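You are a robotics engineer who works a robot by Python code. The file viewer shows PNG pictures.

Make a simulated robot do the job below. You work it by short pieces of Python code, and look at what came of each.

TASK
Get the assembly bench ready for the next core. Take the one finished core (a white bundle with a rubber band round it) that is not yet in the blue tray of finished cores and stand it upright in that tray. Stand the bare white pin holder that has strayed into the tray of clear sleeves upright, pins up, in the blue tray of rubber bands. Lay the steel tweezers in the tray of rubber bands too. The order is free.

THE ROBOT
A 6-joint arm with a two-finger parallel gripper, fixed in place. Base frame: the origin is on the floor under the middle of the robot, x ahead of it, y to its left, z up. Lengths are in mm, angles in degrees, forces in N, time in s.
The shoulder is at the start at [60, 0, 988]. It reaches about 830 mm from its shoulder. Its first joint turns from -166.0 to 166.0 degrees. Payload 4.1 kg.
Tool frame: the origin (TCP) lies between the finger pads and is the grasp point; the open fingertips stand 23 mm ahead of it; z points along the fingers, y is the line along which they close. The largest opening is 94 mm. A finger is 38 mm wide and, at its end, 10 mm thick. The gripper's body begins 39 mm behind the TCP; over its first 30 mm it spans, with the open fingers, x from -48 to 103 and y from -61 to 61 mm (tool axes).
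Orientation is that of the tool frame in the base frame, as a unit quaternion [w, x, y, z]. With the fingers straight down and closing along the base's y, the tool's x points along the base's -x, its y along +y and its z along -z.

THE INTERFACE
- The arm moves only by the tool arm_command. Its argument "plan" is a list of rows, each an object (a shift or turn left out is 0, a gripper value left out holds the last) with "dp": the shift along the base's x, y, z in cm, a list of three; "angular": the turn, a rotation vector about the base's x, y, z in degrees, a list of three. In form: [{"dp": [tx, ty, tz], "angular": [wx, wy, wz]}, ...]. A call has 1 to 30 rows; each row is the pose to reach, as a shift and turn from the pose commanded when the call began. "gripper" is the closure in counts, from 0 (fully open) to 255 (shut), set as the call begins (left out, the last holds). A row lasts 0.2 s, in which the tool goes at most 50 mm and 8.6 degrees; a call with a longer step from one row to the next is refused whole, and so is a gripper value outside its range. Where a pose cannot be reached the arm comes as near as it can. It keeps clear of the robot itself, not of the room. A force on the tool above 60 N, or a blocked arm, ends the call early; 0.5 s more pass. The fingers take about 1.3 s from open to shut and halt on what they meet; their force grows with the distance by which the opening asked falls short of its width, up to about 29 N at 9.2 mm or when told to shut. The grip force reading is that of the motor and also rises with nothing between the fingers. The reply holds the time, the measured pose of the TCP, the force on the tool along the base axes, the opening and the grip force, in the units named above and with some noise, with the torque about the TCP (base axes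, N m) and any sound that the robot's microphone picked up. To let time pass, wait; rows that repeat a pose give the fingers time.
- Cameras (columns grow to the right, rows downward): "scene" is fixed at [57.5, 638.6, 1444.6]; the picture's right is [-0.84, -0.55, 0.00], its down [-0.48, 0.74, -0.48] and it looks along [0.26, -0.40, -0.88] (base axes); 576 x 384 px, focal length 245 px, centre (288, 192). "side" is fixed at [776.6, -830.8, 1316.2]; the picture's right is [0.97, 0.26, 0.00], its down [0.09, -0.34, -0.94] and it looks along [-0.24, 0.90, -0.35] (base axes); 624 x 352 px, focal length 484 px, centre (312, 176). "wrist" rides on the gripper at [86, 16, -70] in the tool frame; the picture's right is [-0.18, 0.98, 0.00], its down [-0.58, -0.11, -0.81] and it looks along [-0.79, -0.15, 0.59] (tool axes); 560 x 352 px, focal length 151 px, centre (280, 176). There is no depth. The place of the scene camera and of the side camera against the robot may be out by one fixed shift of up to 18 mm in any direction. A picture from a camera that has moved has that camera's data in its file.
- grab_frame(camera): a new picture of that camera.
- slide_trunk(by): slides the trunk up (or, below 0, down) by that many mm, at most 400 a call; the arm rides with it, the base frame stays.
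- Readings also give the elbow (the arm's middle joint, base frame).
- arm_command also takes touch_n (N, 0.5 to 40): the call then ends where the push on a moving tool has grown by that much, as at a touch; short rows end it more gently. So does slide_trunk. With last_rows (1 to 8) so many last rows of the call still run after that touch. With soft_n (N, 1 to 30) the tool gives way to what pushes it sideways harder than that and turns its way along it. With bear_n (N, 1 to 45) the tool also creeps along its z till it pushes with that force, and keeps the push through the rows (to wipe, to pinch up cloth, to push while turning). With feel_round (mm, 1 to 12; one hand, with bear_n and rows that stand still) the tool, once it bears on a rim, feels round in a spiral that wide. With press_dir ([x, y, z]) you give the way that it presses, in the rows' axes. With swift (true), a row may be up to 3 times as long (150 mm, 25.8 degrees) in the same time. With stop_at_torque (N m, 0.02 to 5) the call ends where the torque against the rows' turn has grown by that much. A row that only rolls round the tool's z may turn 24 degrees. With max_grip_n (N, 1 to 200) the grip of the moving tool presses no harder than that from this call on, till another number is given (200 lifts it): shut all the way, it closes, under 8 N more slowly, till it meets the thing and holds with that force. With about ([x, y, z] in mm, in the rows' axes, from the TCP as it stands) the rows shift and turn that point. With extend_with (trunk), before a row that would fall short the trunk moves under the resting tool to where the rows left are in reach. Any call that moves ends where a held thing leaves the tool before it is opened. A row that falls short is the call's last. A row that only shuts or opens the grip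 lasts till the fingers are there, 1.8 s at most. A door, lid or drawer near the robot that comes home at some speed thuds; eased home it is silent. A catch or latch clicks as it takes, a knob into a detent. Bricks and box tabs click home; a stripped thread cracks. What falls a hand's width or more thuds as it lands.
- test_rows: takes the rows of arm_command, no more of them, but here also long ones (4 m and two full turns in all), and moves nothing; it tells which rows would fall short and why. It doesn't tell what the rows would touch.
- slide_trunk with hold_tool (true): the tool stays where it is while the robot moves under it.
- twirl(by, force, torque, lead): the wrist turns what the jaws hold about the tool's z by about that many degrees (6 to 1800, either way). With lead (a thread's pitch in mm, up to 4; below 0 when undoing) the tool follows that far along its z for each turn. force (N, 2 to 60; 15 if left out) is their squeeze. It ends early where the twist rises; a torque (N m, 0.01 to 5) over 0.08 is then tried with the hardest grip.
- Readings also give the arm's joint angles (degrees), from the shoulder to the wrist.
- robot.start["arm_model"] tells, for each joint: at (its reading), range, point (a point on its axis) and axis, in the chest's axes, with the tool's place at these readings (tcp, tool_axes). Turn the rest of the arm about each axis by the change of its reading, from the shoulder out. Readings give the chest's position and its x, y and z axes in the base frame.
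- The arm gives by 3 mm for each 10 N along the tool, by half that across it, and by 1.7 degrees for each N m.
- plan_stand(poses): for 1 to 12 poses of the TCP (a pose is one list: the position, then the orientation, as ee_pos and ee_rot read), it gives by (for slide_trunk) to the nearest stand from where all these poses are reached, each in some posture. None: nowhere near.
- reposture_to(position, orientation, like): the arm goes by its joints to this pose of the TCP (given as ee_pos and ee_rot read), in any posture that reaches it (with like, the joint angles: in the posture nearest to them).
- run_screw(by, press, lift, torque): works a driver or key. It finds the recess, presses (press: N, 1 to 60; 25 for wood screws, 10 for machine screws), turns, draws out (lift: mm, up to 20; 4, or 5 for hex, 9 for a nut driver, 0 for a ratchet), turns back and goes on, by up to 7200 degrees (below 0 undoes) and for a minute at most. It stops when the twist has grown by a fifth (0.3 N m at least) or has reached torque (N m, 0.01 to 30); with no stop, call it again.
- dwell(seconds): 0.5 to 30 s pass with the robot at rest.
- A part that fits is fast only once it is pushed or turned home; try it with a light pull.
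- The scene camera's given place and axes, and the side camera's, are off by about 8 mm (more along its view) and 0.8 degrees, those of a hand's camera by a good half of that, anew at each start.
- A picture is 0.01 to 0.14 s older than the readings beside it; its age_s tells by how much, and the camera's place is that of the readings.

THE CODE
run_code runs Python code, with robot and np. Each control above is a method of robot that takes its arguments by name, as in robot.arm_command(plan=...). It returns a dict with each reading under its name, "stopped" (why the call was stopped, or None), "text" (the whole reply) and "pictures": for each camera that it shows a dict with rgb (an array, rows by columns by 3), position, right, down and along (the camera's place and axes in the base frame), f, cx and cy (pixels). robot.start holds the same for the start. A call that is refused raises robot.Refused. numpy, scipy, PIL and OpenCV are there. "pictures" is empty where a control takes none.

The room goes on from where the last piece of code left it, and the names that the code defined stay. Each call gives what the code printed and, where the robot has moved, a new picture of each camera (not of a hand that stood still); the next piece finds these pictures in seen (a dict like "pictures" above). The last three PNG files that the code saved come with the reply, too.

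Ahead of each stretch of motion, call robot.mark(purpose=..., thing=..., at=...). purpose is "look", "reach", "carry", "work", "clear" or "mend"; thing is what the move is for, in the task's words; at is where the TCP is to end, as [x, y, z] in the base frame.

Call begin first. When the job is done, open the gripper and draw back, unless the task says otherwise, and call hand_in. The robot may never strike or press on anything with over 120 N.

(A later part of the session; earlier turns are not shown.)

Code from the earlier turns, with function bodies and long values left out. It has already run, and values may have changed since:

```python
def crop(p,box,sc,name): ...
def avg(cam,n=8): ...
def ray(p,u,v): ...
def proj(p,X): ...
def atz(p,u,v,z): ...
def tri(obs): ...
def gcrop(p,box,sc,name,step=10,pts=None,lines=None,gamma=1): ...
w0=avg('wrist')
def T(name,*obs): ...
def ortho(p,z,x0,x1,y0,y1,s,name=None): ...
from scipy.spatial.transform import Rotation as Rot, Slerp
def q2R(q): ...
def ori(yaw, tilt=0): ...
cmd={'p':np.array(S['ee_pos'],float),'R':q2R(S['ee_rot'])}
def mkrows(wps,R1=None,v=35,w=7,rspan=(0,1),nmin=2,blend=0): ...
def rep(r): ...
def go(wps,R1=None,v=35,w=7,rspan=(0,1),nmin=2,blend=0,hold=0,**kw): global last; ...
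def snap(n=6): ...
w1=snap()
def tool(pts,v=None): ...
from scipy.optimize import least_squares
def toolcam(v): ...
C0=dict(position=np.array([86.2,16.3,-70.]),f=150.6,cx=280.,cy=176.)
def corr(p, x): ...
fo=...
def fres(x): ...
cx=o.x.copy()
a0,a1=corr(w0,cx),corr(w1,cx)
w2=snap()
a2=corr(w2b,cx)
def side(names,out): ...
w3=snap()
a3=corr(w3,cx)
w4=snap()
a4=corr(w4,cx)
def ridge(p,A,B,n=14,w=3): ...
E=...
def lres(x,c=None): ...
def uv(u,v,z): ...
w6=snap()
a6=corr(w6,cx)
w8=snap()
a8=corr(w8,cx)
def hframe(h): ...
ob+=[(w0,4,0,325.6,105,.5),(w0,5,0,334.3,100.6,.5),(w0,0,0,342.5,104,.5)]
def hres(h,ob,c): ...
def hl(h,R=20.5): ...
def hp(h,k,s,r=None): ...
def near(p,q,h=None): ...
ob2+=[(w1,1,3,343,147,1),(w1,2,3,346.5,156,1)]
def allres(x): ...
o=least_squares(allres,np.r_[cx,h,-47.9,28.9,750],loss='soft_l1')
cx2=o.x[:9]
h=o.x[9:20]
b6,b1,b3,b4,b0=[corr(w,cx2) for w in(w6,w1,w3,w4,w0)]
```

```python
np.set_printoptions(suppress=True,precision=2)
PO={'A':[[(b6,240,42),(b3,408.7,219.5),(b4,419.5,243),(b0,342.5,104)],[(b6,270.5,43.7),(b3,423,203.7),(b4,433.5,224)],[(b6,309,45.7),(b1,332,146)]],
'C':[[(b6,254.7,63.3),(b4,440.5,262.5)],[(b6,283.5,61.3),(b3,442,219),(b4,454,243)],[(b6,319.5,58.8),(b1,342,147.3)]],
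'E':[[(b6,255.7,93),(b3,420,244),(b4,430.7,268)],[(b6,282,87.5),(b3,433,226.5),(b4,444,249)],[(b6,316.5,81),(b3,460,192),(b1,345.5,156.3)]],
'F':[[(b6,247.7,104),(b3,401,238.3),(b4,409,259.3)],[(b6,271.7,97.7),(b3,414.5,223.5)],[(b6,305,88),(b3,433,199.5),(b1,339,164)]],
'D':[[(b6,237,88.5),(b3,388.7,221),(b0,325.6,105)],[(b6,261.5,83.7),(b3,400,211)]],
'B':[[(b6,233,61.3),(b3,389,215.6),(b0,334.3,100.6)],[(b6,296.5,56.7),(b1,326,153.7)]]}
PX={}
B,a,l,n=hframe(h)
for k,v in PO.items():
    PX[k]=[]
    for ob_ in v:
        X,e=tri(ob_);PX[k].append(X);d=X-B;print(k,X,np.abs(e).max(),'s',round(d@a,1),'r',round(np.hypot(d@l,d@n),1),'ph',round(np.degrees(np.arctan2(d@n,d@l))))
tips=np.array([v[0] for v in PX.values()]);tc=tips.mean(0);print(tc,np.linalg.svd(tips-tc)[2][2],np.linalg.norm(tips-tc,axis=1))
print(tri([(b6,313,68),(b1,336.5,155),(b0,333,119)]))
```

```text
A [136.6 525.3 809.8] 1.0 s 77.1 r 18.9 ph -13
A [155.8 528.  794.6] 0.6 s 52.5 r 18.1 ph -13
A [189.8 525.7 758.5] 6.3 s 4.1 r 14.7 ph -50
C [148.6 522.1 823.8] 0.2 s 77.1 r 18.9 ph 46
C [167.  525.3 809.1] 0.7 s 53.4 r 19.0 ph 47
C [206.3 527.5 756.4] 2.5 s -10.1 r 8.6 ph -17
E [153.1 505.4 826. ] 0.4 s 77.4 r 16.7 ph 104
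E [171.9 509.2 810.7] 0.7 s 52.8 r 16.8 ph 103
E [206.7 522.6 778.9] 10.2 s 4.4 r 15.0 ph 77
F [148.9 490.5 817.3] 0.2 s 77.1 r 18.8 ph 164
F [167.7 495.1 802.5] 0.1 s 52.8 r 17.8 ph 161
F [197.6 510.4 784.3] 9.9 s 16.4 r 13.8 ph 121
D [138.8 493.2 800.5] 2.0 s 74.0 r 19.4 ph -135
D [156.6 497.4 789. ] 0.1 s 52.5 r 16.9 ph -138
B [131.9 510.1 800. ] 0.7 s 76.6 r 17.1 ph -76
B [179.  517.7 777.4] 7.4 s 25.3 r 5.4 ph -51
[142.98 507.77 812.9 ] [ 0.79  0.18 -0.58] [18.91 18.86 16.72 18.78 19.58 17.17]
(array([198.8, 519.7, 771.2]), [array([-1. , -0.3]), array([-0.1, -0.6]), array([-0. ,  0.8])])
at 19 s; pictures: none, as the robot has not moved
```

```python
SP={'A':[(b6,309,45.7),(b1,342,147.3)],'C':[(b6,319.5,58.8),(b1,345.5,156.3),(b3,460,192)],'E':[(b6,316.5,81),(b1,339,164)],'F':[(b6,305,88),(b3,433,199.5)],'D':[(b6,295.5,77.7),(b1,326,153.7)],'B':[(b6,296.5,56.7),(b1,332,146)]}
sp=[]
for k,v in SP.items():
    X,e=tri(v);sp.append(X);print(k,X,np.abs(e).max())
sp=np.array(sp);spc=sp.mean(0);print(spc,np.linalg.norm(sp-spc,axis=1),np.linalg.svd(sp-spc)[2][2])
a=(tc-spc);print(np.linalg.norm(a));a/=np.linalg.norm(a);print(a,np.degrees(np.arctan2(-a[1],-a[0])),np.degrees(np.arcsin(a[2])))
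l=np.cross(a,[0,0,1]);l/=np.linalg.norm(l);n=np.cross(l,a);print(l,n)
for (k,v),s_ in zip(PX.items(),sp):
    print(k,[np.array([(X-spc)@a,(X-spc)@l,(X-spc)@n]).round(1) for X in [s_]+v[:2][::-1]])
circ=lambda s,R:[spc+a*s+R*(l*np.cos(t)+n*np.sin(t)) for t in np.linspace(0,2*np.pi,40)]
gcrop(b6,(280,25,350,105),9,'o0.png',lines=[circ(-10,19.5),circ(-15,19.5)]);gcrop(b1,(310,130,360,180),12,'o1.png',lines=[circ(-10,19.5),circ(-15,19.5)]);side(['o0.png','o1.png'],'a.png')
gcrop(a2,(390,0,560,130),6,'b.png')
```

```text
A [187.8 534.3 774.2] 1.0
C [198.4 531.1 783.4] 1.8
E [202.8 517.1 789.1] 0.8
F [199.1 502.5 776.1] 0.6
D [188.3 506.4 767.8] 0.7
B [182.5 521.9 765.4] 0.8
[193.15 518.88 776.  ] [16.42 15.22 16.37 17.43 15.7  15.33] [ 0.74  0.18 -0.65]
63.26045148607644
[-0.79 -0.18  0.58] 12.494539902523893 35.68318258123101
[-0.22  0.98  0.  ] [0.57 0.13 0.81]
A [array([ 0.5, 16.2, -2.6]), array([38.9, 17. , -5. ]), array([63.4, 18.5, -3.9])]
C [array([-2. , 10.8, 10.5]), array([38.9, 11.9, 12.8]), array([62.6, 12.8, 13.9])]
E [array([ 0.3, -3.8, 15.9]), array([38.8, -4.9, 14.9]), array([63.3, -4.5, 16.1])]
F [array([ -1.8, -17.3,   1.4]), array([ 39.8, -17.7,   4. ]), array([ 64.2, -18.1,   4.8])]
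D [array([  1.3, -11.1, -11. ]), array([ 40.3, -13.1, -13. ]), array([ 61.9, -13.3, -14.3])]
B [array([  1.7,   5.2, -14.3]), array([12.2,  1.9, -7.1]), array([ 64.1,   4.7, -16.5])]
at 19 s; pictures: a.png, b.png
```

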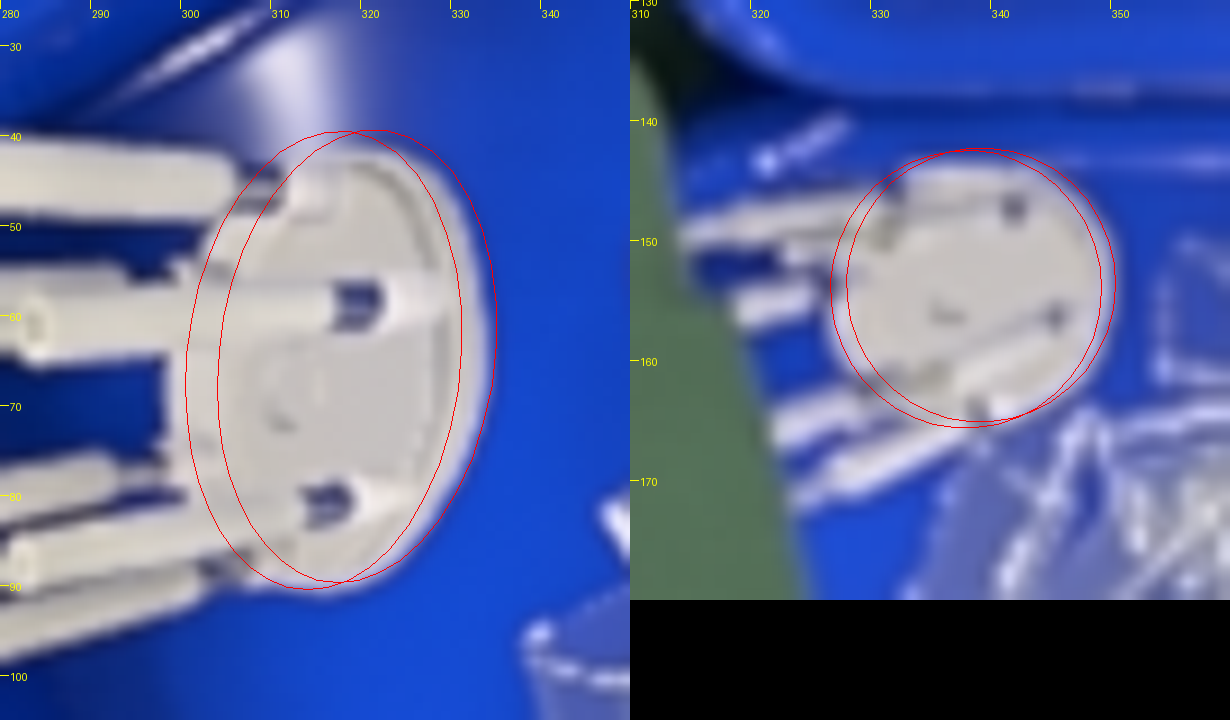

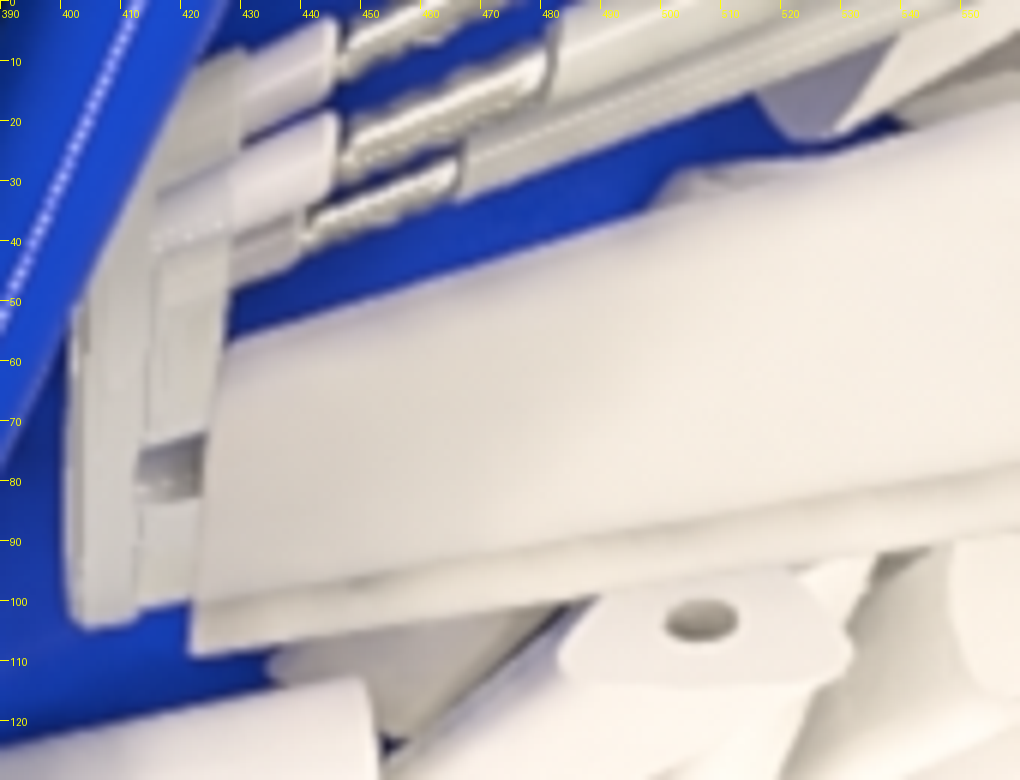

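```python
def rrect(u,v,u0,u1,v0,v1,R):
    qx=np.abs(u-(u0+u1)/2)-((u1-u0)/2-R);qy=np.abs(v-(v0+v1)/2)-((v1-v0)/2-R)
    return -(np.hypot(np.maximum(qx,0),np.maximum(qy,0))+np.minimum(np.maximum(qx,qy),0)-R)
U,V=np.meshgrid(np.arange(-400,-130,1.5),np.arange(402,600,1.5));Z=np.full(U.shape,750.)
for b in((-274,-25,451,780),(-520,-276,453,780)):
    d=rrect(U,V,*b,25);Z=np.where(d>0,np.interp(d,[0,3,9,25],[784,788,787,752]),Z)
from scipy.spatial import cKDTree
env=cKDTree(np.stack([(U+V)/2**.5,(V-U)/2**.5,Z],-1).reshape(-1,3))
def box(x,y,z,st=3):
    g=np.meshgrid(*[np.linspace(k[0],k[1],max(2,int(abs(k[1]-k[0])/st)+1)) for k in(x,y,z)]);return np.stack(g,-1).reshape(-1,3)
def hand(g):
    L=[]
    for s in(1,-1): L+=[box((-18,18),(s*g/2,s*(g/2+10)),(8,23)),box((-18,18),(s*g/2,s*(g/2+13)),(-39,8),5)]
    return np.vstack(L),np.vstack([box((-48,30),(-61,61),(-69,-39),10),box((70,103),(0,32),(-85,-45),10)])
def grasp(s,no,al,ro):
    r=np.radians(ro);l2=l*np.cos(r)+n*np.sin(r);n2=np.cross(l2,a);al=np.radians(al)
    z=-(a*np.cos(al)+n2*np.sin(al));x=np.cross(l2,z)
    return spc+a*s+n2*no,Rot.from_matrix(np.stack([x,l2,z],1))
pins={k:np.array([s_+(v[0]-s_)*t for t in np.linspace(0,1,64)]) for (k,v),s_ in zip(PX.items(),sp)}
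F,Bd=hand(52)
for al in(15,25,32):
  for ro in(0,10,17):
    for s,no in((38,6),(42,6),(42,10),(46,8),(46,12),(50,10)):
        p,R=grasp(s,no,al,ro);W=p+R.apply(F);dd,ii=env.query(W);dd=np.where(W[:,2]<env.data[ii,2],-dd,dd)
        ov={}
        for k,q in pins.items():
            t=R.inv().apply(q-p);m=np.where((abs(t[:,0])<17)&(t[:,2]<23)&(t[:,2]>-27))[0]
            if k in'ACFD':ov[k]=(int(m.min()),int(m.max())) if len(m) else None
        print(al,ro,s,no,'fing',dd[F[:,1]>0].min().round(1),dd[F[:,1]<0].min().round(1),'body',env.query(p+R.apply(Bd))[0].min().round(0),'palm',(39+R.inv().apply(tips-p)[:,2].min()).round(0),ov)
```

```text
15 0 38 6 fing -12.2 -5.5 body 23.0 palm 12.0 {'A': (17, 63), 'C': (15, 63), 'F': (17, 63), 'D': (19, 33)}
15 0 42 6 fing -9.9 -6.3 body 25.0 palm 16.0 {'A': (21, 63), 'C': (19, 63), 'F': (20, 63), 'D': (23, 37)}
15 0 42 10 fing -7.1 -3.4 body 28.0 palm 17.0 {'A': (22, 55), 'C': (20, 63), 'F': (21, 63), 'D': (24, 24)}
15 0 46 8 fing -6.6 -5.5 body 29.0 palm 20.0 {'A': (25, 63), 'C': (23, 63), 'F': (25, 63), 'D': (28, 34)}
15 0 46 12 fing -4.1 -2.9 body 32.0 palm 21.0 {'A': (26, 52), 'C': (24, 63), 'F': (26, 63), 'D': None}
15 0 50 10 fing -2.7 -3.5 body 33.0 palm 25.0 {'A': (30, 63), 'C': (27, 63), 'F': (29, 63), 'D': None}
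15 10 38 6 fing -8.2 -8.7 body 23.0 palm 12.0 {'A': (17, 55), 'C': (15, 63), 'F': (16, 63), 'D': (18, 41)}
15 10 42 6 fing -6.7 -9.2 body 26.0 palm 16.0 {'A': (21, 58), 'C': (19, 63), 'F': (20, 63), 'D': (23, 44)}
15 10 42 10 fing -3.8 -6.9 body 27.0 palm 17.0 {'A': (22, 45), 'C': (20, 63), 'F': (21, 63), 'D': (24, 31)}
15 10 46 8 fing -3.3 -8.7 body 30.0 palm 20.0 {'A': (26, 55), 'C': (24, 63), 'F': (24, 63), 'D': (27, 41)}
15 10 46 12 fing -0.6 -6.1 body 31.0 palm 21.0 {'A': (27, 42), 'C': (25, 63), 'F': (25, 63), 'D': (28, 28)}
15 10 50 10 fing -0.3 -6.8 body 34.0 palm 24.0 {'A': (31, 52), 'C': (28, 63), 'F': (28, 63), 'D': (32, 38)}
15 17 38 6 fing -5.4 -10.4 body 21.0 palm 12.0 {'A': (18, 48), 'C': (16, 63), 'F': (15, 63), 'D': (18, 47)}
15 17 42 6 fing -4.6 -11.3 body 25.0 palm 16.0 {'A': (22, 51), 'C': (20, 63), 'F': (19, 63), 'D': (22, 51)}
15 17 42 10 fing -1.2 -8.8 body 26.0 palm 17.0 {'A': (23, 38), 'C': (21, 63), 'F': (20, 63), 'D': (23, 37)}
15 17 46 8 fing -1.2 -10.5 body 29.0 palm 20.0 {'A': (27, 48), 'C': (24, 63), 'F': (23, 63), 'D': (27, 48)}
15 17 46 12 fing 2.5 -8.0 body 30.0 palm 21.0 {'A': (28, 35), 'C': (25, 63), 'F': (24, 63), 'D': (28, 34)}
15 17 50 10 fing 2.9 -8.9 body 33.0 palm 24.0 {'A': (31, 45), 'C': (28, 63), 'F': (28, 63), 'D': (32, 44)}
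25 0 38 6 fing -11.8 -7.9 body 34.0 palm 12.0 {'A': (17, 56), 'C': (12, 63), 'F': (16, 63), 'D': (21, 37)}
25 0 42 6 fing -9.6 -8.7 body 37.0 palm 15.0 {'A': (21, 60), 'C': (16, 63), 'F': (20, 63), 'D': (25, 41)}
25 0 42 10 fing -6.8 -6.2 body 39.0 palm 17.0 {'A': (23, 52), 'C': (18, 63), 'F': (21, 63), 'D': (27, 33)}
25 0 46 8 fing -6.1 -6.0 body 41.0 palm 20.0 {'A': (26, 60), 'C': (21, 63), 'F': (24, 63), 'D': (31, 41)}
25 0 46 12 fing -2.9 -3.8 body 43.0 palm 22.0 {'A': (28, 52), 'C': (23, 63), 'F': (26, 63), 'D': (33, 33)}
25 0 50 10 fing -3.3 -3.2 body 45.0 palm 24.0 {'A': (31, 60), 'C': (26, 63), 'F': (29, 63), 'D': (36, 40)}
25 10 38 6 fing -8.2 -10.6 body 33.0 palm 12.0 {'A': (18, 50), 'C': (13, 63), 'F': (15, 63), 'D': (20, 42)}
25 10 42 6 fing -5.6 -12.0 body 37.0 palm 15.0 {'A': (22, 54), 'C': (17, 63), 'F': (18, 63), 'D': (24, 46)}
25 10 42 10 fing -3.2 -9.3 body 38.0 palm 17.0 {'A': (24, 46), 'C': (19, 63), 'F': (20, 63), 'D': (26, 38)}
25 10 46 8 fing -2.0 -9.1 body 41.0 palm 20.0 {'A': (27, 53), 'C': (22, 63), 'F': (23, 63), 'D': (29, 45)}
25 10 46 12 fing -0.7 -6.7 body 43.0 palm 21.0 {'A': (29, 45), 'C': (24, 63), 'F': (25, 63), 'D': (31, 37)}
25 10 50 10 fing 1.7 -5.9 body 45.0 palm 24.0 {'A': (32, 53), 'C': (27, 63), 'F': (28, 63), 'D': (35, 45)}
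25 17 38 6 fing -5.3 -12.3 body 34.0 palm 12.0 {'A': (19, 46), 'C': (14, 63), 'F': (14, 63), 'D': (19, 46)}
25 17 42 6 fing -2.6 -13.5 body 37.0 palm 15.0 {'A': (23, 50), 'C': (18, 63), 'F': (17, 63), 'D': (23, 50)}
25 17 42 10 fing -1.6 -10.8 body 39.0 palm 17.0 {'A': (25, 42), 'C': (20, 63), 'F': (19, 63), 'D': (25, 41)}
25 17 46 8 fing 1.0 -12.1 body 42.0 palm 20.0 {'A': (28, 49), 'C': (23, 63), 'F': (22, 63), 'D': (29, 49)}
25 17 46 12 fing 2.4 -9.1 body 43.0 palm 21.0 {'A': (30, 41), 'C': (24, 63), 'F': (24, 63), 'D': (31, 41)}
25 17 50 10 fing 4.2 -8.5 body 46.0 palm 24.0 {'A': (33, 49), 'C': (27, 63), 'F': (27, 63), 'D': (34, 49)}
32 0 38 6 fing -10.8 -10.1 body 40.0 palm 12.0 {'A': (16, 54), 'C': (17, 63), 'F': (15, 63), 'D': (22, 39)}
32 0 42 6 fing -8.8 -8.3 body 42.0 palm 16.0 {'A': (21, 57), 'C': (21, 63), 'F': (19, 63), 'D': (27, 43)}
32 0 42 10 fing -5.8 -5.7 body 45.0 palm 18.0 {'A': (23, 51), 'C': (16, 63), 'F': (21, 63), 'D': (29, 37)}
32 0 46 8 fing -5.0 -5.1 body 46.0 palm 20.0 {'A': (26, 58), 'C': (22, 63), 'F': (23, 63), 'D': (32, 44)}
32 0 46 12 fing -3.1 -3.3 body 49.0 palm 22.0 {'A': (28, 52), 'C': (21, 63), 'F': (26, 63), 'D': (35, 38)}
32 0 50 10 fing -2.6 -1.7 body 50.0 palm 24.0 {'A': (31, 59), 'C': (24, 63), 'F': (28, 63), 'D': (38, 45)}
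32 10 38 6 fing -7.1 -12.7 body 41.0 palm 12.0 {'A': (18, 49), 'C': (13, 63), 'F': (13, 63), 'D': (21, 43)}
32 10 42 6 fing -5.0 -12.2 body 45.0 palm 15.0 {'A': (22, 53), 'C': (17, 63), 'F': (17, 63), 'D': (25, 47)}
32 10 42 10 fing -2.2 -9.1 body 47.0 palm 17.0 {'A': (25, 46), 'C': (17, 63), 'F': (19, 63), 'D': (28, 41)}
32 10 46 8 fing -2.0 -8.7 body 49.0 palm 20.0 {'A': (28, 53), 'C': (20, 63), 'F': (22, 63), 'D': (31, 48)}
32 10 46 12 fing 1.5 -5.5 body 51.0 palm 22.0 {'A': (30, 47), 'C': (22, 63), 'F': (24, 63), 'D': (33, 41)}
32 10 50 10 fing 2.2 -6.2 body 53.0 palm 24.0 {'A': (33, 54), 'C': (25, 63), 'F': (27, 63), 'D': (36, 48)}
32 17 38 6 fing -4.2 -13.8 body 42.0 palm 12.0 {'A': (20, 46), 'C': (12, 63), 'F': (12, 63), 'D': (20, 46)}
32 17 42 6 fing -2.6 -15.2 body 45.0 palm 15.0 {'A': (24, 50), 'C': (16, 63), 'F': (16, 63), 'D': (24, 50)}
32 17 42 10 fing 0.7 -12.1 body 47.0 palm 17.0 {'A': (26, 43), 'C': (18, 63), 'F': (18, 63), 'D': (27, 44)}
32 17 46 8 fing 1.8 -11.6 body 50.0 palm 20.0 {'A': (29, 50), 'C': (21, 63), 'F': (21, 63), 'D': (29, 51)}
32 17 46 12 fing 3.9 -8.3 body 51.0 palm 22.0 {'A': (32, 44), 'C': (23, 63), 'F': (23, 63), 'D': (32, 44)}
32 17 50 10 fing 5.2 -8.7 body 54.0 palm 24.0 {'A': (34, 51), 'C': (26, 63), 'F': (25, 63), 'D': (35, 51)}
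at 19 s; pictures: none, as the robot has not moved
```

```python
F,Bd=hand(49);F=F[F[:,2]>-5];res=[]
for al in(20,28,35,42):
  for ro in(0,3,6,10,17):
    best=None
    for s in range(42,64,2):
      for no in range(0,24,2):
        p,R=grasp(s,no,al,ro);W=p+R.apply(F);dd,ii=env.query(W);dd=np.where(W[:,2]<env.data[ii,2],-dd,dd)
        if dd.min()<2: continue
        ov={}
        for k,q in pins.items():
            t=R.inv().apply(q-p);m=np.where((abs(t[:,0])<17)&(t[:,2]<23)&(t[:,2]>-27))[0]
            if k in'ACFD':ov[k]=(int(m.min()),int(m.max())) if len(m) else (0,0)
        sc=sum((ov[k][1]-ov[k][0])*w for k,w in zip('ACFD',(2,.3,2,1)))
        if best is None or sc>best[0]: best=(round(sc),al,ro,s,no,dd.min().round(1),ov)
    print(best)
```

```text
(108, 20, 0, 58, 12, np.float64(2.6), {'A': (39, 63), 'C': (35, 63), 'F': (37, 63), 'D': (0, 0)})
(106, 20, 3, 62, 8, np.float64(3.0), {'A': (42, 63), 'C': (38, 63), 'F': (39, 63), 'D': (46, 54)})
(116, 20, 6, 62, 6, np.float64(2.1), {'A': (42, 63), 'C': (37, 63), 'F': (38, 63), 'D': (45, 61)})
(100, 20, 10, 62, 10, np.float64(2.5), {'A': (44, 63), 'C': (39, 63), 'F': (39, 63), 'D': (46, 53)})
(60, 20, 17, 56, 22, np.float64(2.2), {'A': (0, 0), 'C': (38, 63), 'F': (37, 63), 'D': (0, 0)})
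(111, 28, 0, 56, 12, np.float64(2.1), {'A': (38, 61), 'C': (32, 63), 'F': (35, 63), 'D': (44, 44)})
(116, 28, 3, 60, 8, np.float64(2.5), {'A': (41, 63), 'C': (34, 63), 'F': (37, 63), 'D': (46, 57)})
(120, 28, 6, 60, 8, np.float64(2.8), {'A': (41, 63), 'C': (34, 63), 'F': (36, 63), 'D': (45, 58)})
(113, 28, 10, 62, 8, np.float64(3.3), {'A': (44, 63), 'C': (36, 63), 'F': (37, 63), 'D': (47, 62)})
(89, 28, 17, 62, 12, np.float64(3.6), {'A': (47, 58), 'C': (39, 63), 'F': (38, 63), 'D': (48, 58)})
(120, 35, 0, 58, 10, np.float64(2.7), {'A': (39, 63), 'C': (33, 63), 'F': (35, 63), 'D': (47, 54)})
(128, 35, 3, 56, 10, np.float64(2.4), {'A': (38, 63), 'C': (30, 63), 'F': (33, 63), 'D': (45, 53)})
(131, 35, 6, 60, 6, np.float64(2.5), {'A': (40, 63), 'C': (39, 63), 'F': (33, 63), 'D': (45, 63)})
(124, 35, 10, 60, 8, np.float64(2.7), {'A': (42, 63), 'C': (35, 63), 'F': (34, 63), 'D': (46, 62)})
(109, 35, 17, 62, 10, np.float64(3.6), {'A': (47, 63), 'C': (37, 63), 'F': (36, 63), 'D': (48, 63)})
(133, 42, 0, 58, 8, np.float64(2.4), {'A': (37, 63), 'C': (39, 63), 'F': (32, 63), 'D': (47, 59)})
(139, 42, 3, 54, 10, np.float64(2.3), {'A': (36, 62), 'C': (32, 63), 'F': (29, 63), 'D': (44, 54)})
(134, 42, 6, 58, 8, np.float64(2.9), {'A': (39, 63), 'C': (38, 63), 'F': (31, 63), 'D': (46, 61)})
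(128, 42, 10, 58, 10, np.float64(3.1), {'A': (42, 63), 'C': (34, 63), 'F': (31, 63), 'D': (47, 60)})
(108, 42, 17, 62, 10, np.float64(3.6), {'A': (48, 63), 'C': (36, 63), 'F': (35, 63), 'D': (49, 63)})
at 19 s; pictures: none, as the robot has not moved
```

```python
cx=cx2.copy()
pg,Rg=grasp(58,9,32,5);zg=Rg.apply([0,0,1]);pre=pg-45*zg;print(pg,pre,zg)
here=cmd['p'].copy()
path=[here+[0,0,85],[260,430,880],pre+[5,-5,8],pre]
path=[here+[0,0,95],pre]
rows,_,_=mkrows(path,Rg,blend=60,rspan=(0.2,1));t=robot.test_rows(plan=rows)['text'];print(t)
assert 'every row' in t
print('lowest finger',(pre+Rg.apply(hand(52)[0]))[:,2].min())
```

```text
[152.43 509.06 817.11] [136.15 503.32 858.67] [ 0.36  0.13 -0.92]
every row is in reach
lowest finger 828.0937143395331
at 19 s; pictures: scene, wrist, side
```

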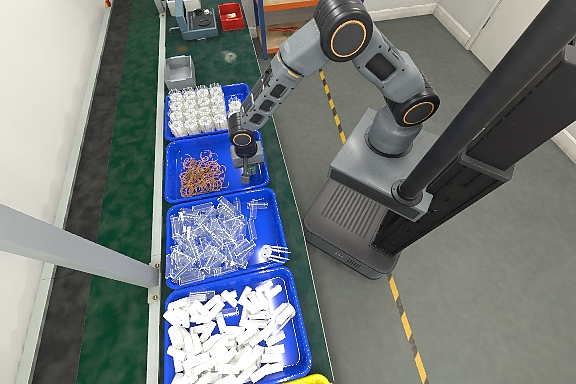

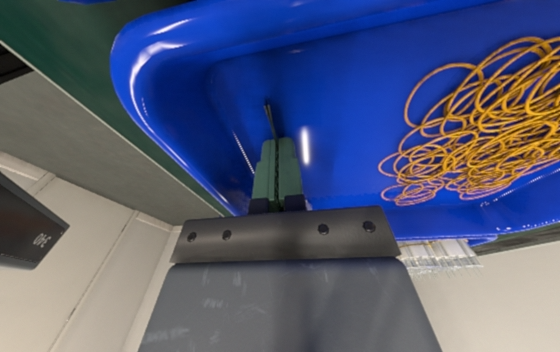

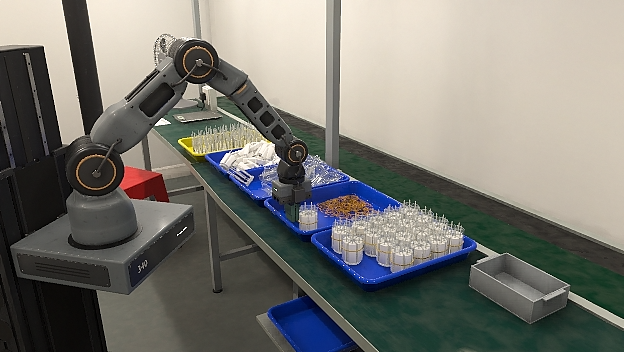

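```python
up=here+[-12,9,88]
robot.mark(purpose='clear',thing='steel tweezers',at=up.round().tolist())
r=robot.arm_command(plan=[{'dp':[0,0,0]}],gripper=190);print(r['text'])
go([here+[0,0,60],up],v=30,blend=25)
w9=snap();b9=corr(w9,cx)
gcrop(b9,(200,0,400,220),5,'a.png',gamma=.8)
```

```text
time: 19.4
ee_pos: [409.0, 313.2, 776.3]
ee_rot: [0.0, 0.383, 0.924, -0.001]
force: [1.0, -0.2, 0.1]
mean force: [0.13, 0.29, 0.1]
wrist_torque: [0.01, 0.01, 0.01]
finger_gap: 24.4
grip_force: 0.0
joint angles: [-41.8, 41.7, 0.0, 100.4, 0.2, 38.2, 86.6]
elbow: [237.3, 156.9, 1195.5]
joints allow a turn about the tool's z of: [80.0, -260.0]
trunk travel left (down, up): [-418.0, 172.0]
chest position: [0.6, -0.2, 988.5]
chest axes: [[1.0, 0.0, 0.0], [0.0, 1.0, -0.0001], [0.0, 0.0001, 1.0]]
4 rows
time: 20.5
ee_pos: [396.8, 322.5, 864.8]
ee_rot: [0.0, 0.383, 0.924, -0.001]
force: [-0.4, 0.0, -0.6]
wrist_torque: [-0.04, 0.0, -0.02]
finger_gap: 24.4
grip_force: 0.1
joint angles: [-43.7, 30.7, 0.0, 100.8, 0.1, 48.6, 88.5]
elbow: [197.6, 132.8, 1238.9]
joints allow a turn about the tool's z of: [80.0, -260.0]
trunk travel left (down, up): [-418.0, 172.0]
chest position: [0.6, -0.2, 988.5]
chest axes: [[1.0, 0.0, 0.0], [0.0, 1.0, -0.0002], [0.0, 0.0002, 1.0]]
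at 21 s; pictures: scene, wrist, side, a.png
```

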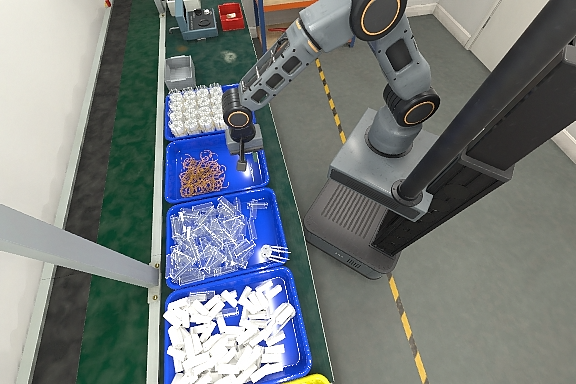

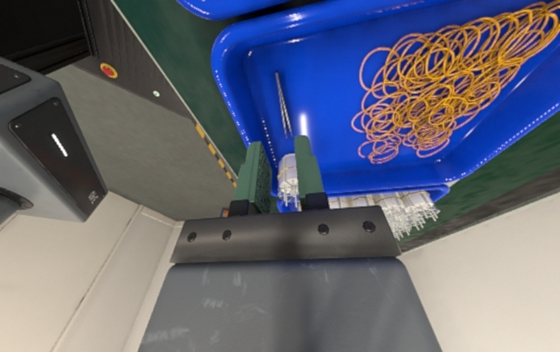

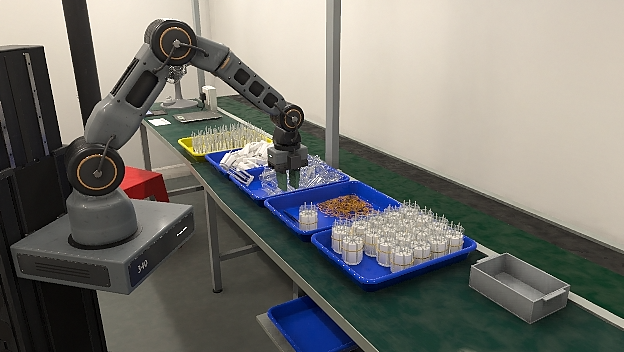

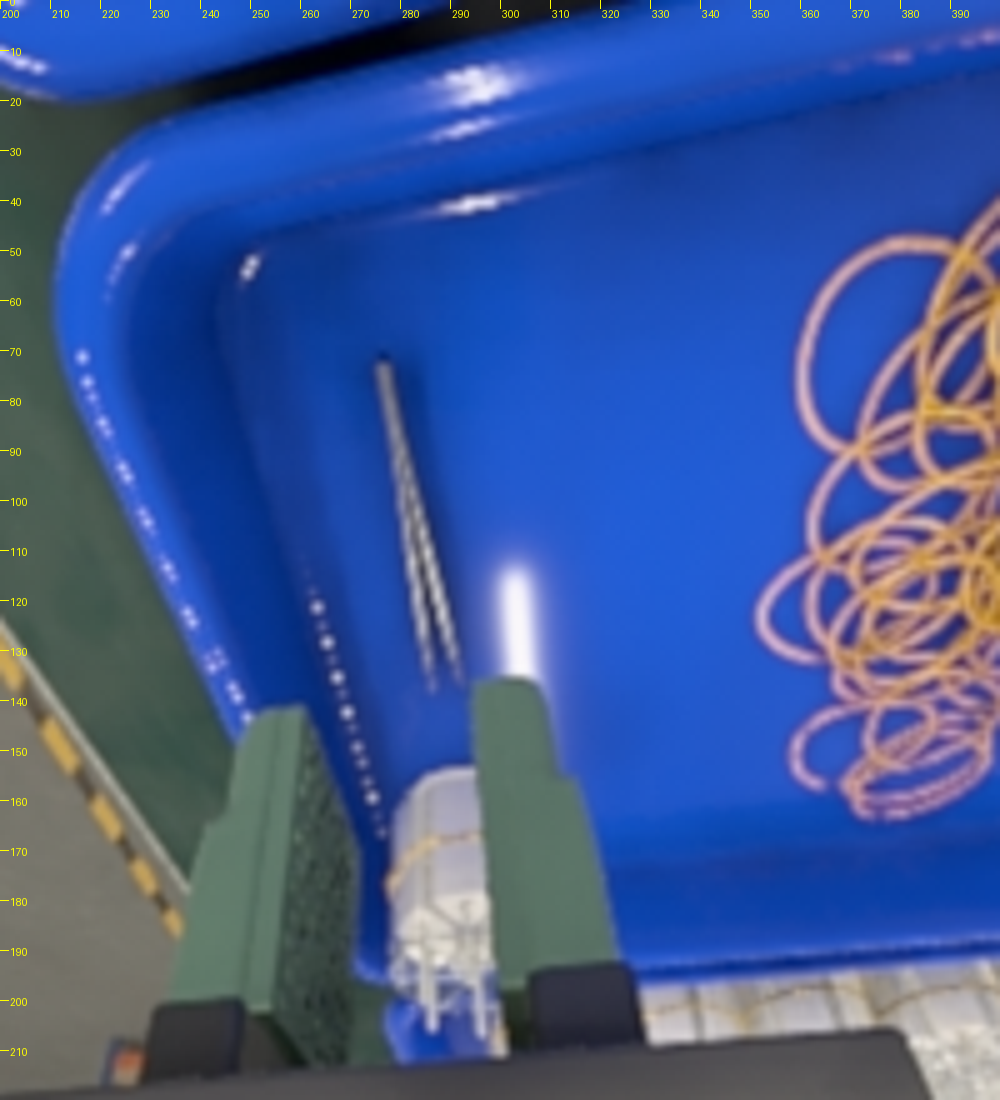

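```python
robot.mark(purpose='reach',thing='bare white pin holder',at=pg.round().tolist())
pre=pg-48*zg
go([[160,485,880],pre],Rg,v=38,blend=25,gripper=114)
w10=snap();b10=corr(w10,cx)
HL=[[q[0],q[-1]] for q in pins.values()]+[circ(-8,19)]
gcrop(b10,(200,70,380,220),7,'a.png',lines=HL)
gcrop(b10,(240,100,330,190),12,'b.png',gamma=1.6)
```

```text
12 rows
time: 23.4
ee_pos: [136.2, 504.9, 861.8]
ee_rot: [0.189, -0.078, 0.978, 0.049]
force: [0.4, 0.6, -0.4]
wrist_torque: [0.0, -0.01, 0.04]
finger_gap: 52.2
grip_force: 0.2
joint angles: [-88.6, 34.7, 0.0, 97.3, -30.9, 44.1, 101.2]
elbow: [65.0, 208.1, 1222.9]
joints allow a turn about the tool's z of: [70.0, -270.0]
trunk travel left (down, up): [-418.0, 172.0]
chest position: [0.7, -0.1, 988.5]
chest axes: [[1.0, 0.0, -0.0001], [0.0, 1.0, -0.0003], [0.0001, 0.0003, 1.0]]
at 23 s; pictures: scene, wrist, side, a.png, b.png
```

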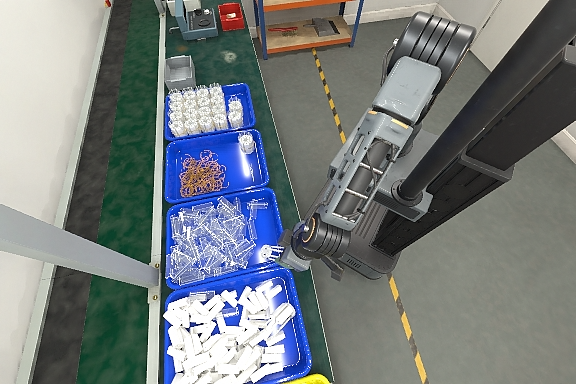

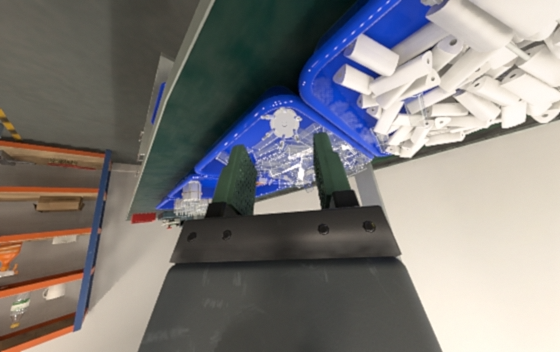

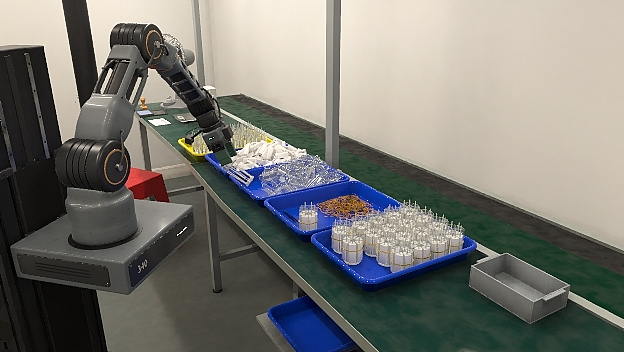

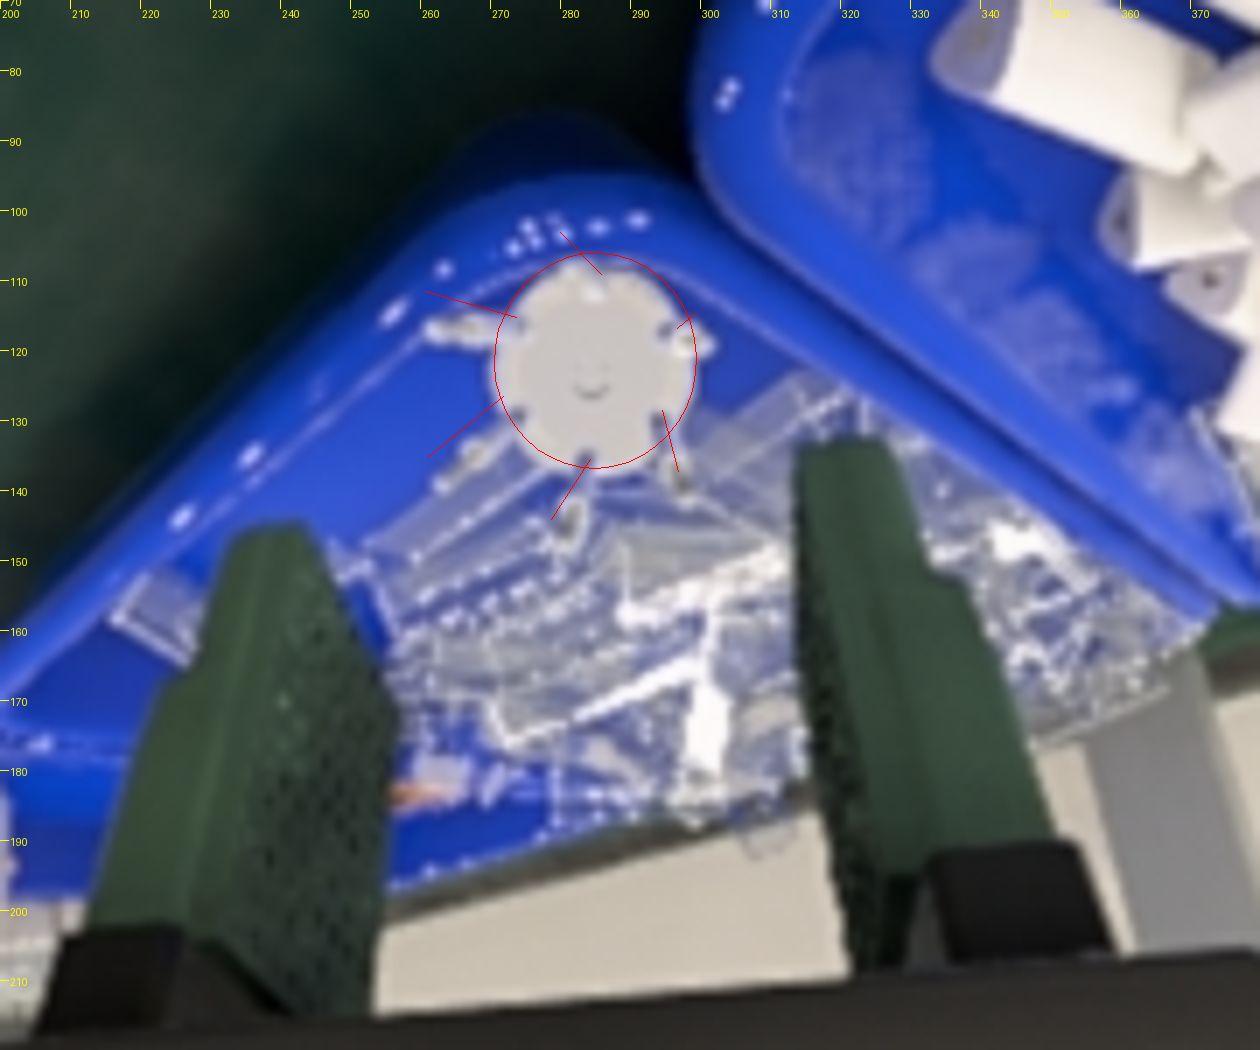

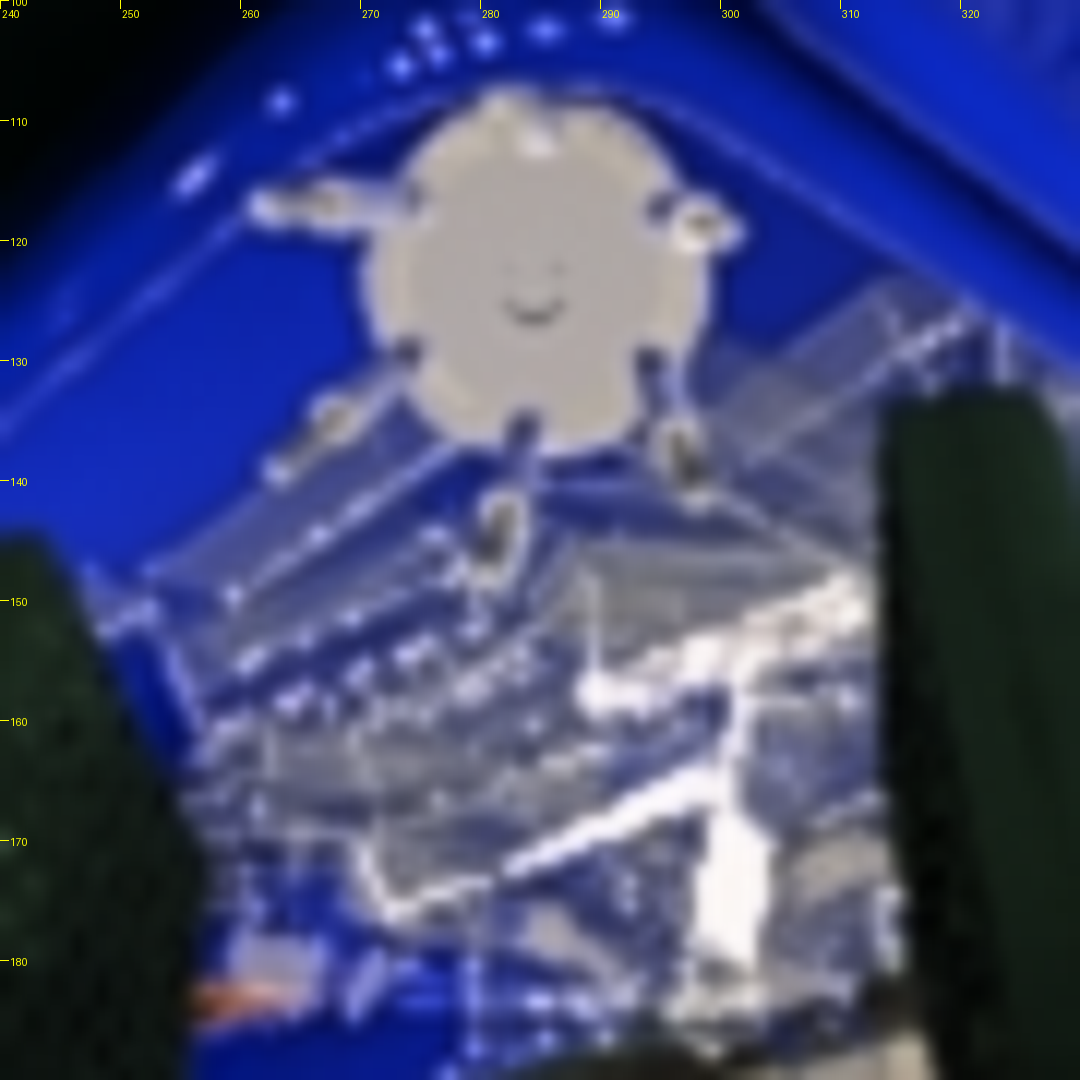

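```python
raw={id(b0):w0,id(b1):w1,id(b3):w3,id(b4):w4,id(b6):w6}
tr={}
t10=dict(A=(300.8,119.2),C=(298,140.5),E=(280.8,147.5),F=(263,139),D=(262,117),B=(281.5,108.3))
s10=dict(A=(295,117.3),C=(294,130),E=(283.5,135.5),F=(274,129.3),D=(274,116.3),B=(284.7,111))
for k in PO:
    tr['t'+k]=[(raw[id(p)],u,v) for p,u,v in PO[k][0]]+[(w10,*t10[k])]
    tr['s'+k]=[(raw[id(p)],u,v) for p,u,v in SP[k]]+[(w10,*s10[k])]
    if k!='B': tr['m'+k]=[(raw[id(p)],u,v) for p,u,v in PO[k][1]]
tr['tail']=[(w0,355,26.3),(w1,271.6,53)];tr['twA']=[(w0,321,75.2),(w1,280.7,123.6)];tr['twB']=[(w0,324,77.3),(w1,286.8,123.2)]
tr['twA2']=[(w2,244.7,101),(w3,279.8,166.5)];tr['twB2']=[(w2,255.3,107.5),(w3,287.5,165.5)]
keys=list(tr);X0=np.array([tri([(corr(p,cx),u,v) for p,u,v in tr[k]])[0] for k in keys])
def und(q,K):
    d=(np.array(q,float)-[280,176])/150.6;r2=(d**2).sum(-1,keepdims=True);return d*(1+K[0]+K[1]*r2)*150.6+[280,176]
def ba(x):
    c=x[:9];K=x[9:11];Ln=x[11:14];X=x[14:].reshape(-1,3);cams={id(p):corr(p,c) for p in(w0,w1,w2,w3,w4,w6,w10)}
    cc=corr(C0,c);w,zt,w2_=c[6:9]
    r=[np.ravel([(proj(cc,[s*(w2_ if t else w),y,zt if t else 23])-und([u,v],K))/0.5 for s,y,t,u,v in fo]),c[:3]/4,c[3:6]/.4,[w2_-w,K[0]/.015,K[1]/.05,(Ln[2]-749.5)/1]]
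    th=np.radians(Ln[0]);t=np.array([np.cos(th),np.sin(th),0]);P0=np.array([Ln[1],540,Ln[2]])
    for p,pts in E:
        q=cams[id(p)];A,B=proj(q,P0),proj(q,P0+t*20);d=(B-A)/np.linalg.norm(B-A);r.append((und(pts,K)-A)@[-d[1],d[0]]/1.2)
    for k,Xk in zip(keys,X):
        for p,u,v in tr[k]: r.append((proj(cams[id(p)],Xk)-und([u,v],K))/(.9 if k[0]=='s' else .6))
    return np.concatenate(r)
o=least_squares(ba,np.r_[cx,0,0,-47.9,28,749.5,X0.ravel()],loss='soft_l1')
np.set_printoptions(precision=3);print(o.x[:14],np.sqrt((o.fun**2).mean()),np.abs(o.fun).max());print(np.sqrt(np.diag(np.linalg.inv(o.jac.T@o.jac)))[:14])
XX=dict(zip(keys,o.x[14:].reshape(-1,3)))
for k in keys: print(k,XX[k].round(1))
tc2=np.mean([XX['t'+k] for k in PO],0);sp2=np.mean([XX['s'+k] for k in PO],0);a2_=(tc2-sp2)/np.linalg.norm(tc2-sp2)
print(tc2,sp2,np.linalg.norm(tc2-sp2),np.degrees(np.arctan2(-a2_[1],-a2_[0])),np.degrees(np.arcsin(a2_[2])))
```

```text
[  3.459  -0.958   5.478  -0.135  -0.42    0.132  17.636 -27.301  18.197
   0.014   0.008 -47.84   28.828 749.756] 0.850336742001835 5.038037688104472
[0.802 0.304 1.086 0.132 0.205 0.135 0.287 0.537 0.462 0.009 0.005 0.324
 0.403 0.616]
tA [137.1 526.8 812. ]
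sA [188.4 534.2 774.6]
mA [156.3 529.3 796.9]
tC [149.1 523.5 826.4]
sC [198.8 531.6 785.6]
mC [167.3 526.8 812. ]
tE [153.4 507.3 828.9]
sE [203.4 516.9 789.5]
mE [171.9 511.1 813.9]
tF [149.2 492.4 820.4]
sF [198.8 504.7 780.2]
mF [167.7 497.  805.8]
tD [138.6 494.5 805.4]
sD [188.6 506.9 769.7]
mD [156.9 499.  791.8]
tB [132.6 511.5 802.5]
sB [182.9 522.1 767.5]
tail [ 32.  545.9 759.7]
twA [ 97.3 491.2 757.4]
twB [103.2 497.8 757.3]
twA2 [ 20.4 526.9 751.9]
twB2 [ 29.1 527.4 750.7]
[143.366 509.323 815.929] [193.487 519.378 777.85 ] 63.743244396251484 11.342764782943384 36.68243483862019
at 23 s; pictures: none, as the robot has not moved
```

```python
cx=o.x[:9].copy();KK=o.x[9:11].copy()
_corr=corr
def cam(p):
    q=_corr(p,cx);q['f']=150.6/(1+KK[0]+KK[1]*.2);return q
spc=sp2;a=a2_;tips=np.array([XX['t'+k] for k in PO])
l=np.cross(a,[0,0,1]);l/=np.linalg.norm(l);n=np.cross(l,a)
pins={k:np.array([XX['s'+k]+(XX['t'+k]-XX['s'+k])*t for t in np.linspace(0,1,64)]) for k in PO}
pg,Rg=grasp(57,8.5,32,5);print(pg)
go([pg],Rg,v=9,touch_n=2)
w11=snap();b11=cam(w11)
HL=[[q[0],q[-1]] for q in pins.values()]+[circ(-8,19)]
gcrop(b11,(215,105,355,220),8,'a.png',lines=HL)
sd=avg('side',4);gcrop(sd,(195,135,275,205),12,'b.png',gamma=.7)
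```

```text
[153.773 510.656 818.691]
7 rows
time: 25.8
ee_pos: [154.0, 510.9, 819.3]
ee_rot: [0.182, -0.068, 0.98, 0.048]
force: [0.3, -0.2, 0.1]
wrist_torque: [-0.01, 0.0, 0.01]
finger_gap: 52.2
grip_force: 0.0
joint angles: [-86.2, 40.7, 0.0, 95.3, -32.2, 39.9, 102.5]
elbow: [75.6, 231.5, 1201.5]
joints allow a turn about the tool's z of: [70.0, -270.0]
trunk travel left (down, up): [-418.0, 172.0]
chest position: [0.6, -0.2, 988.5]
chest axes: [[1.0, 0.0, 0.0], [0.0, 1.0, -0.0002], [0.0, 0.0002, 1.0]]
at 26 s; pictures: scene, wrist, side, a.png, b.png
```

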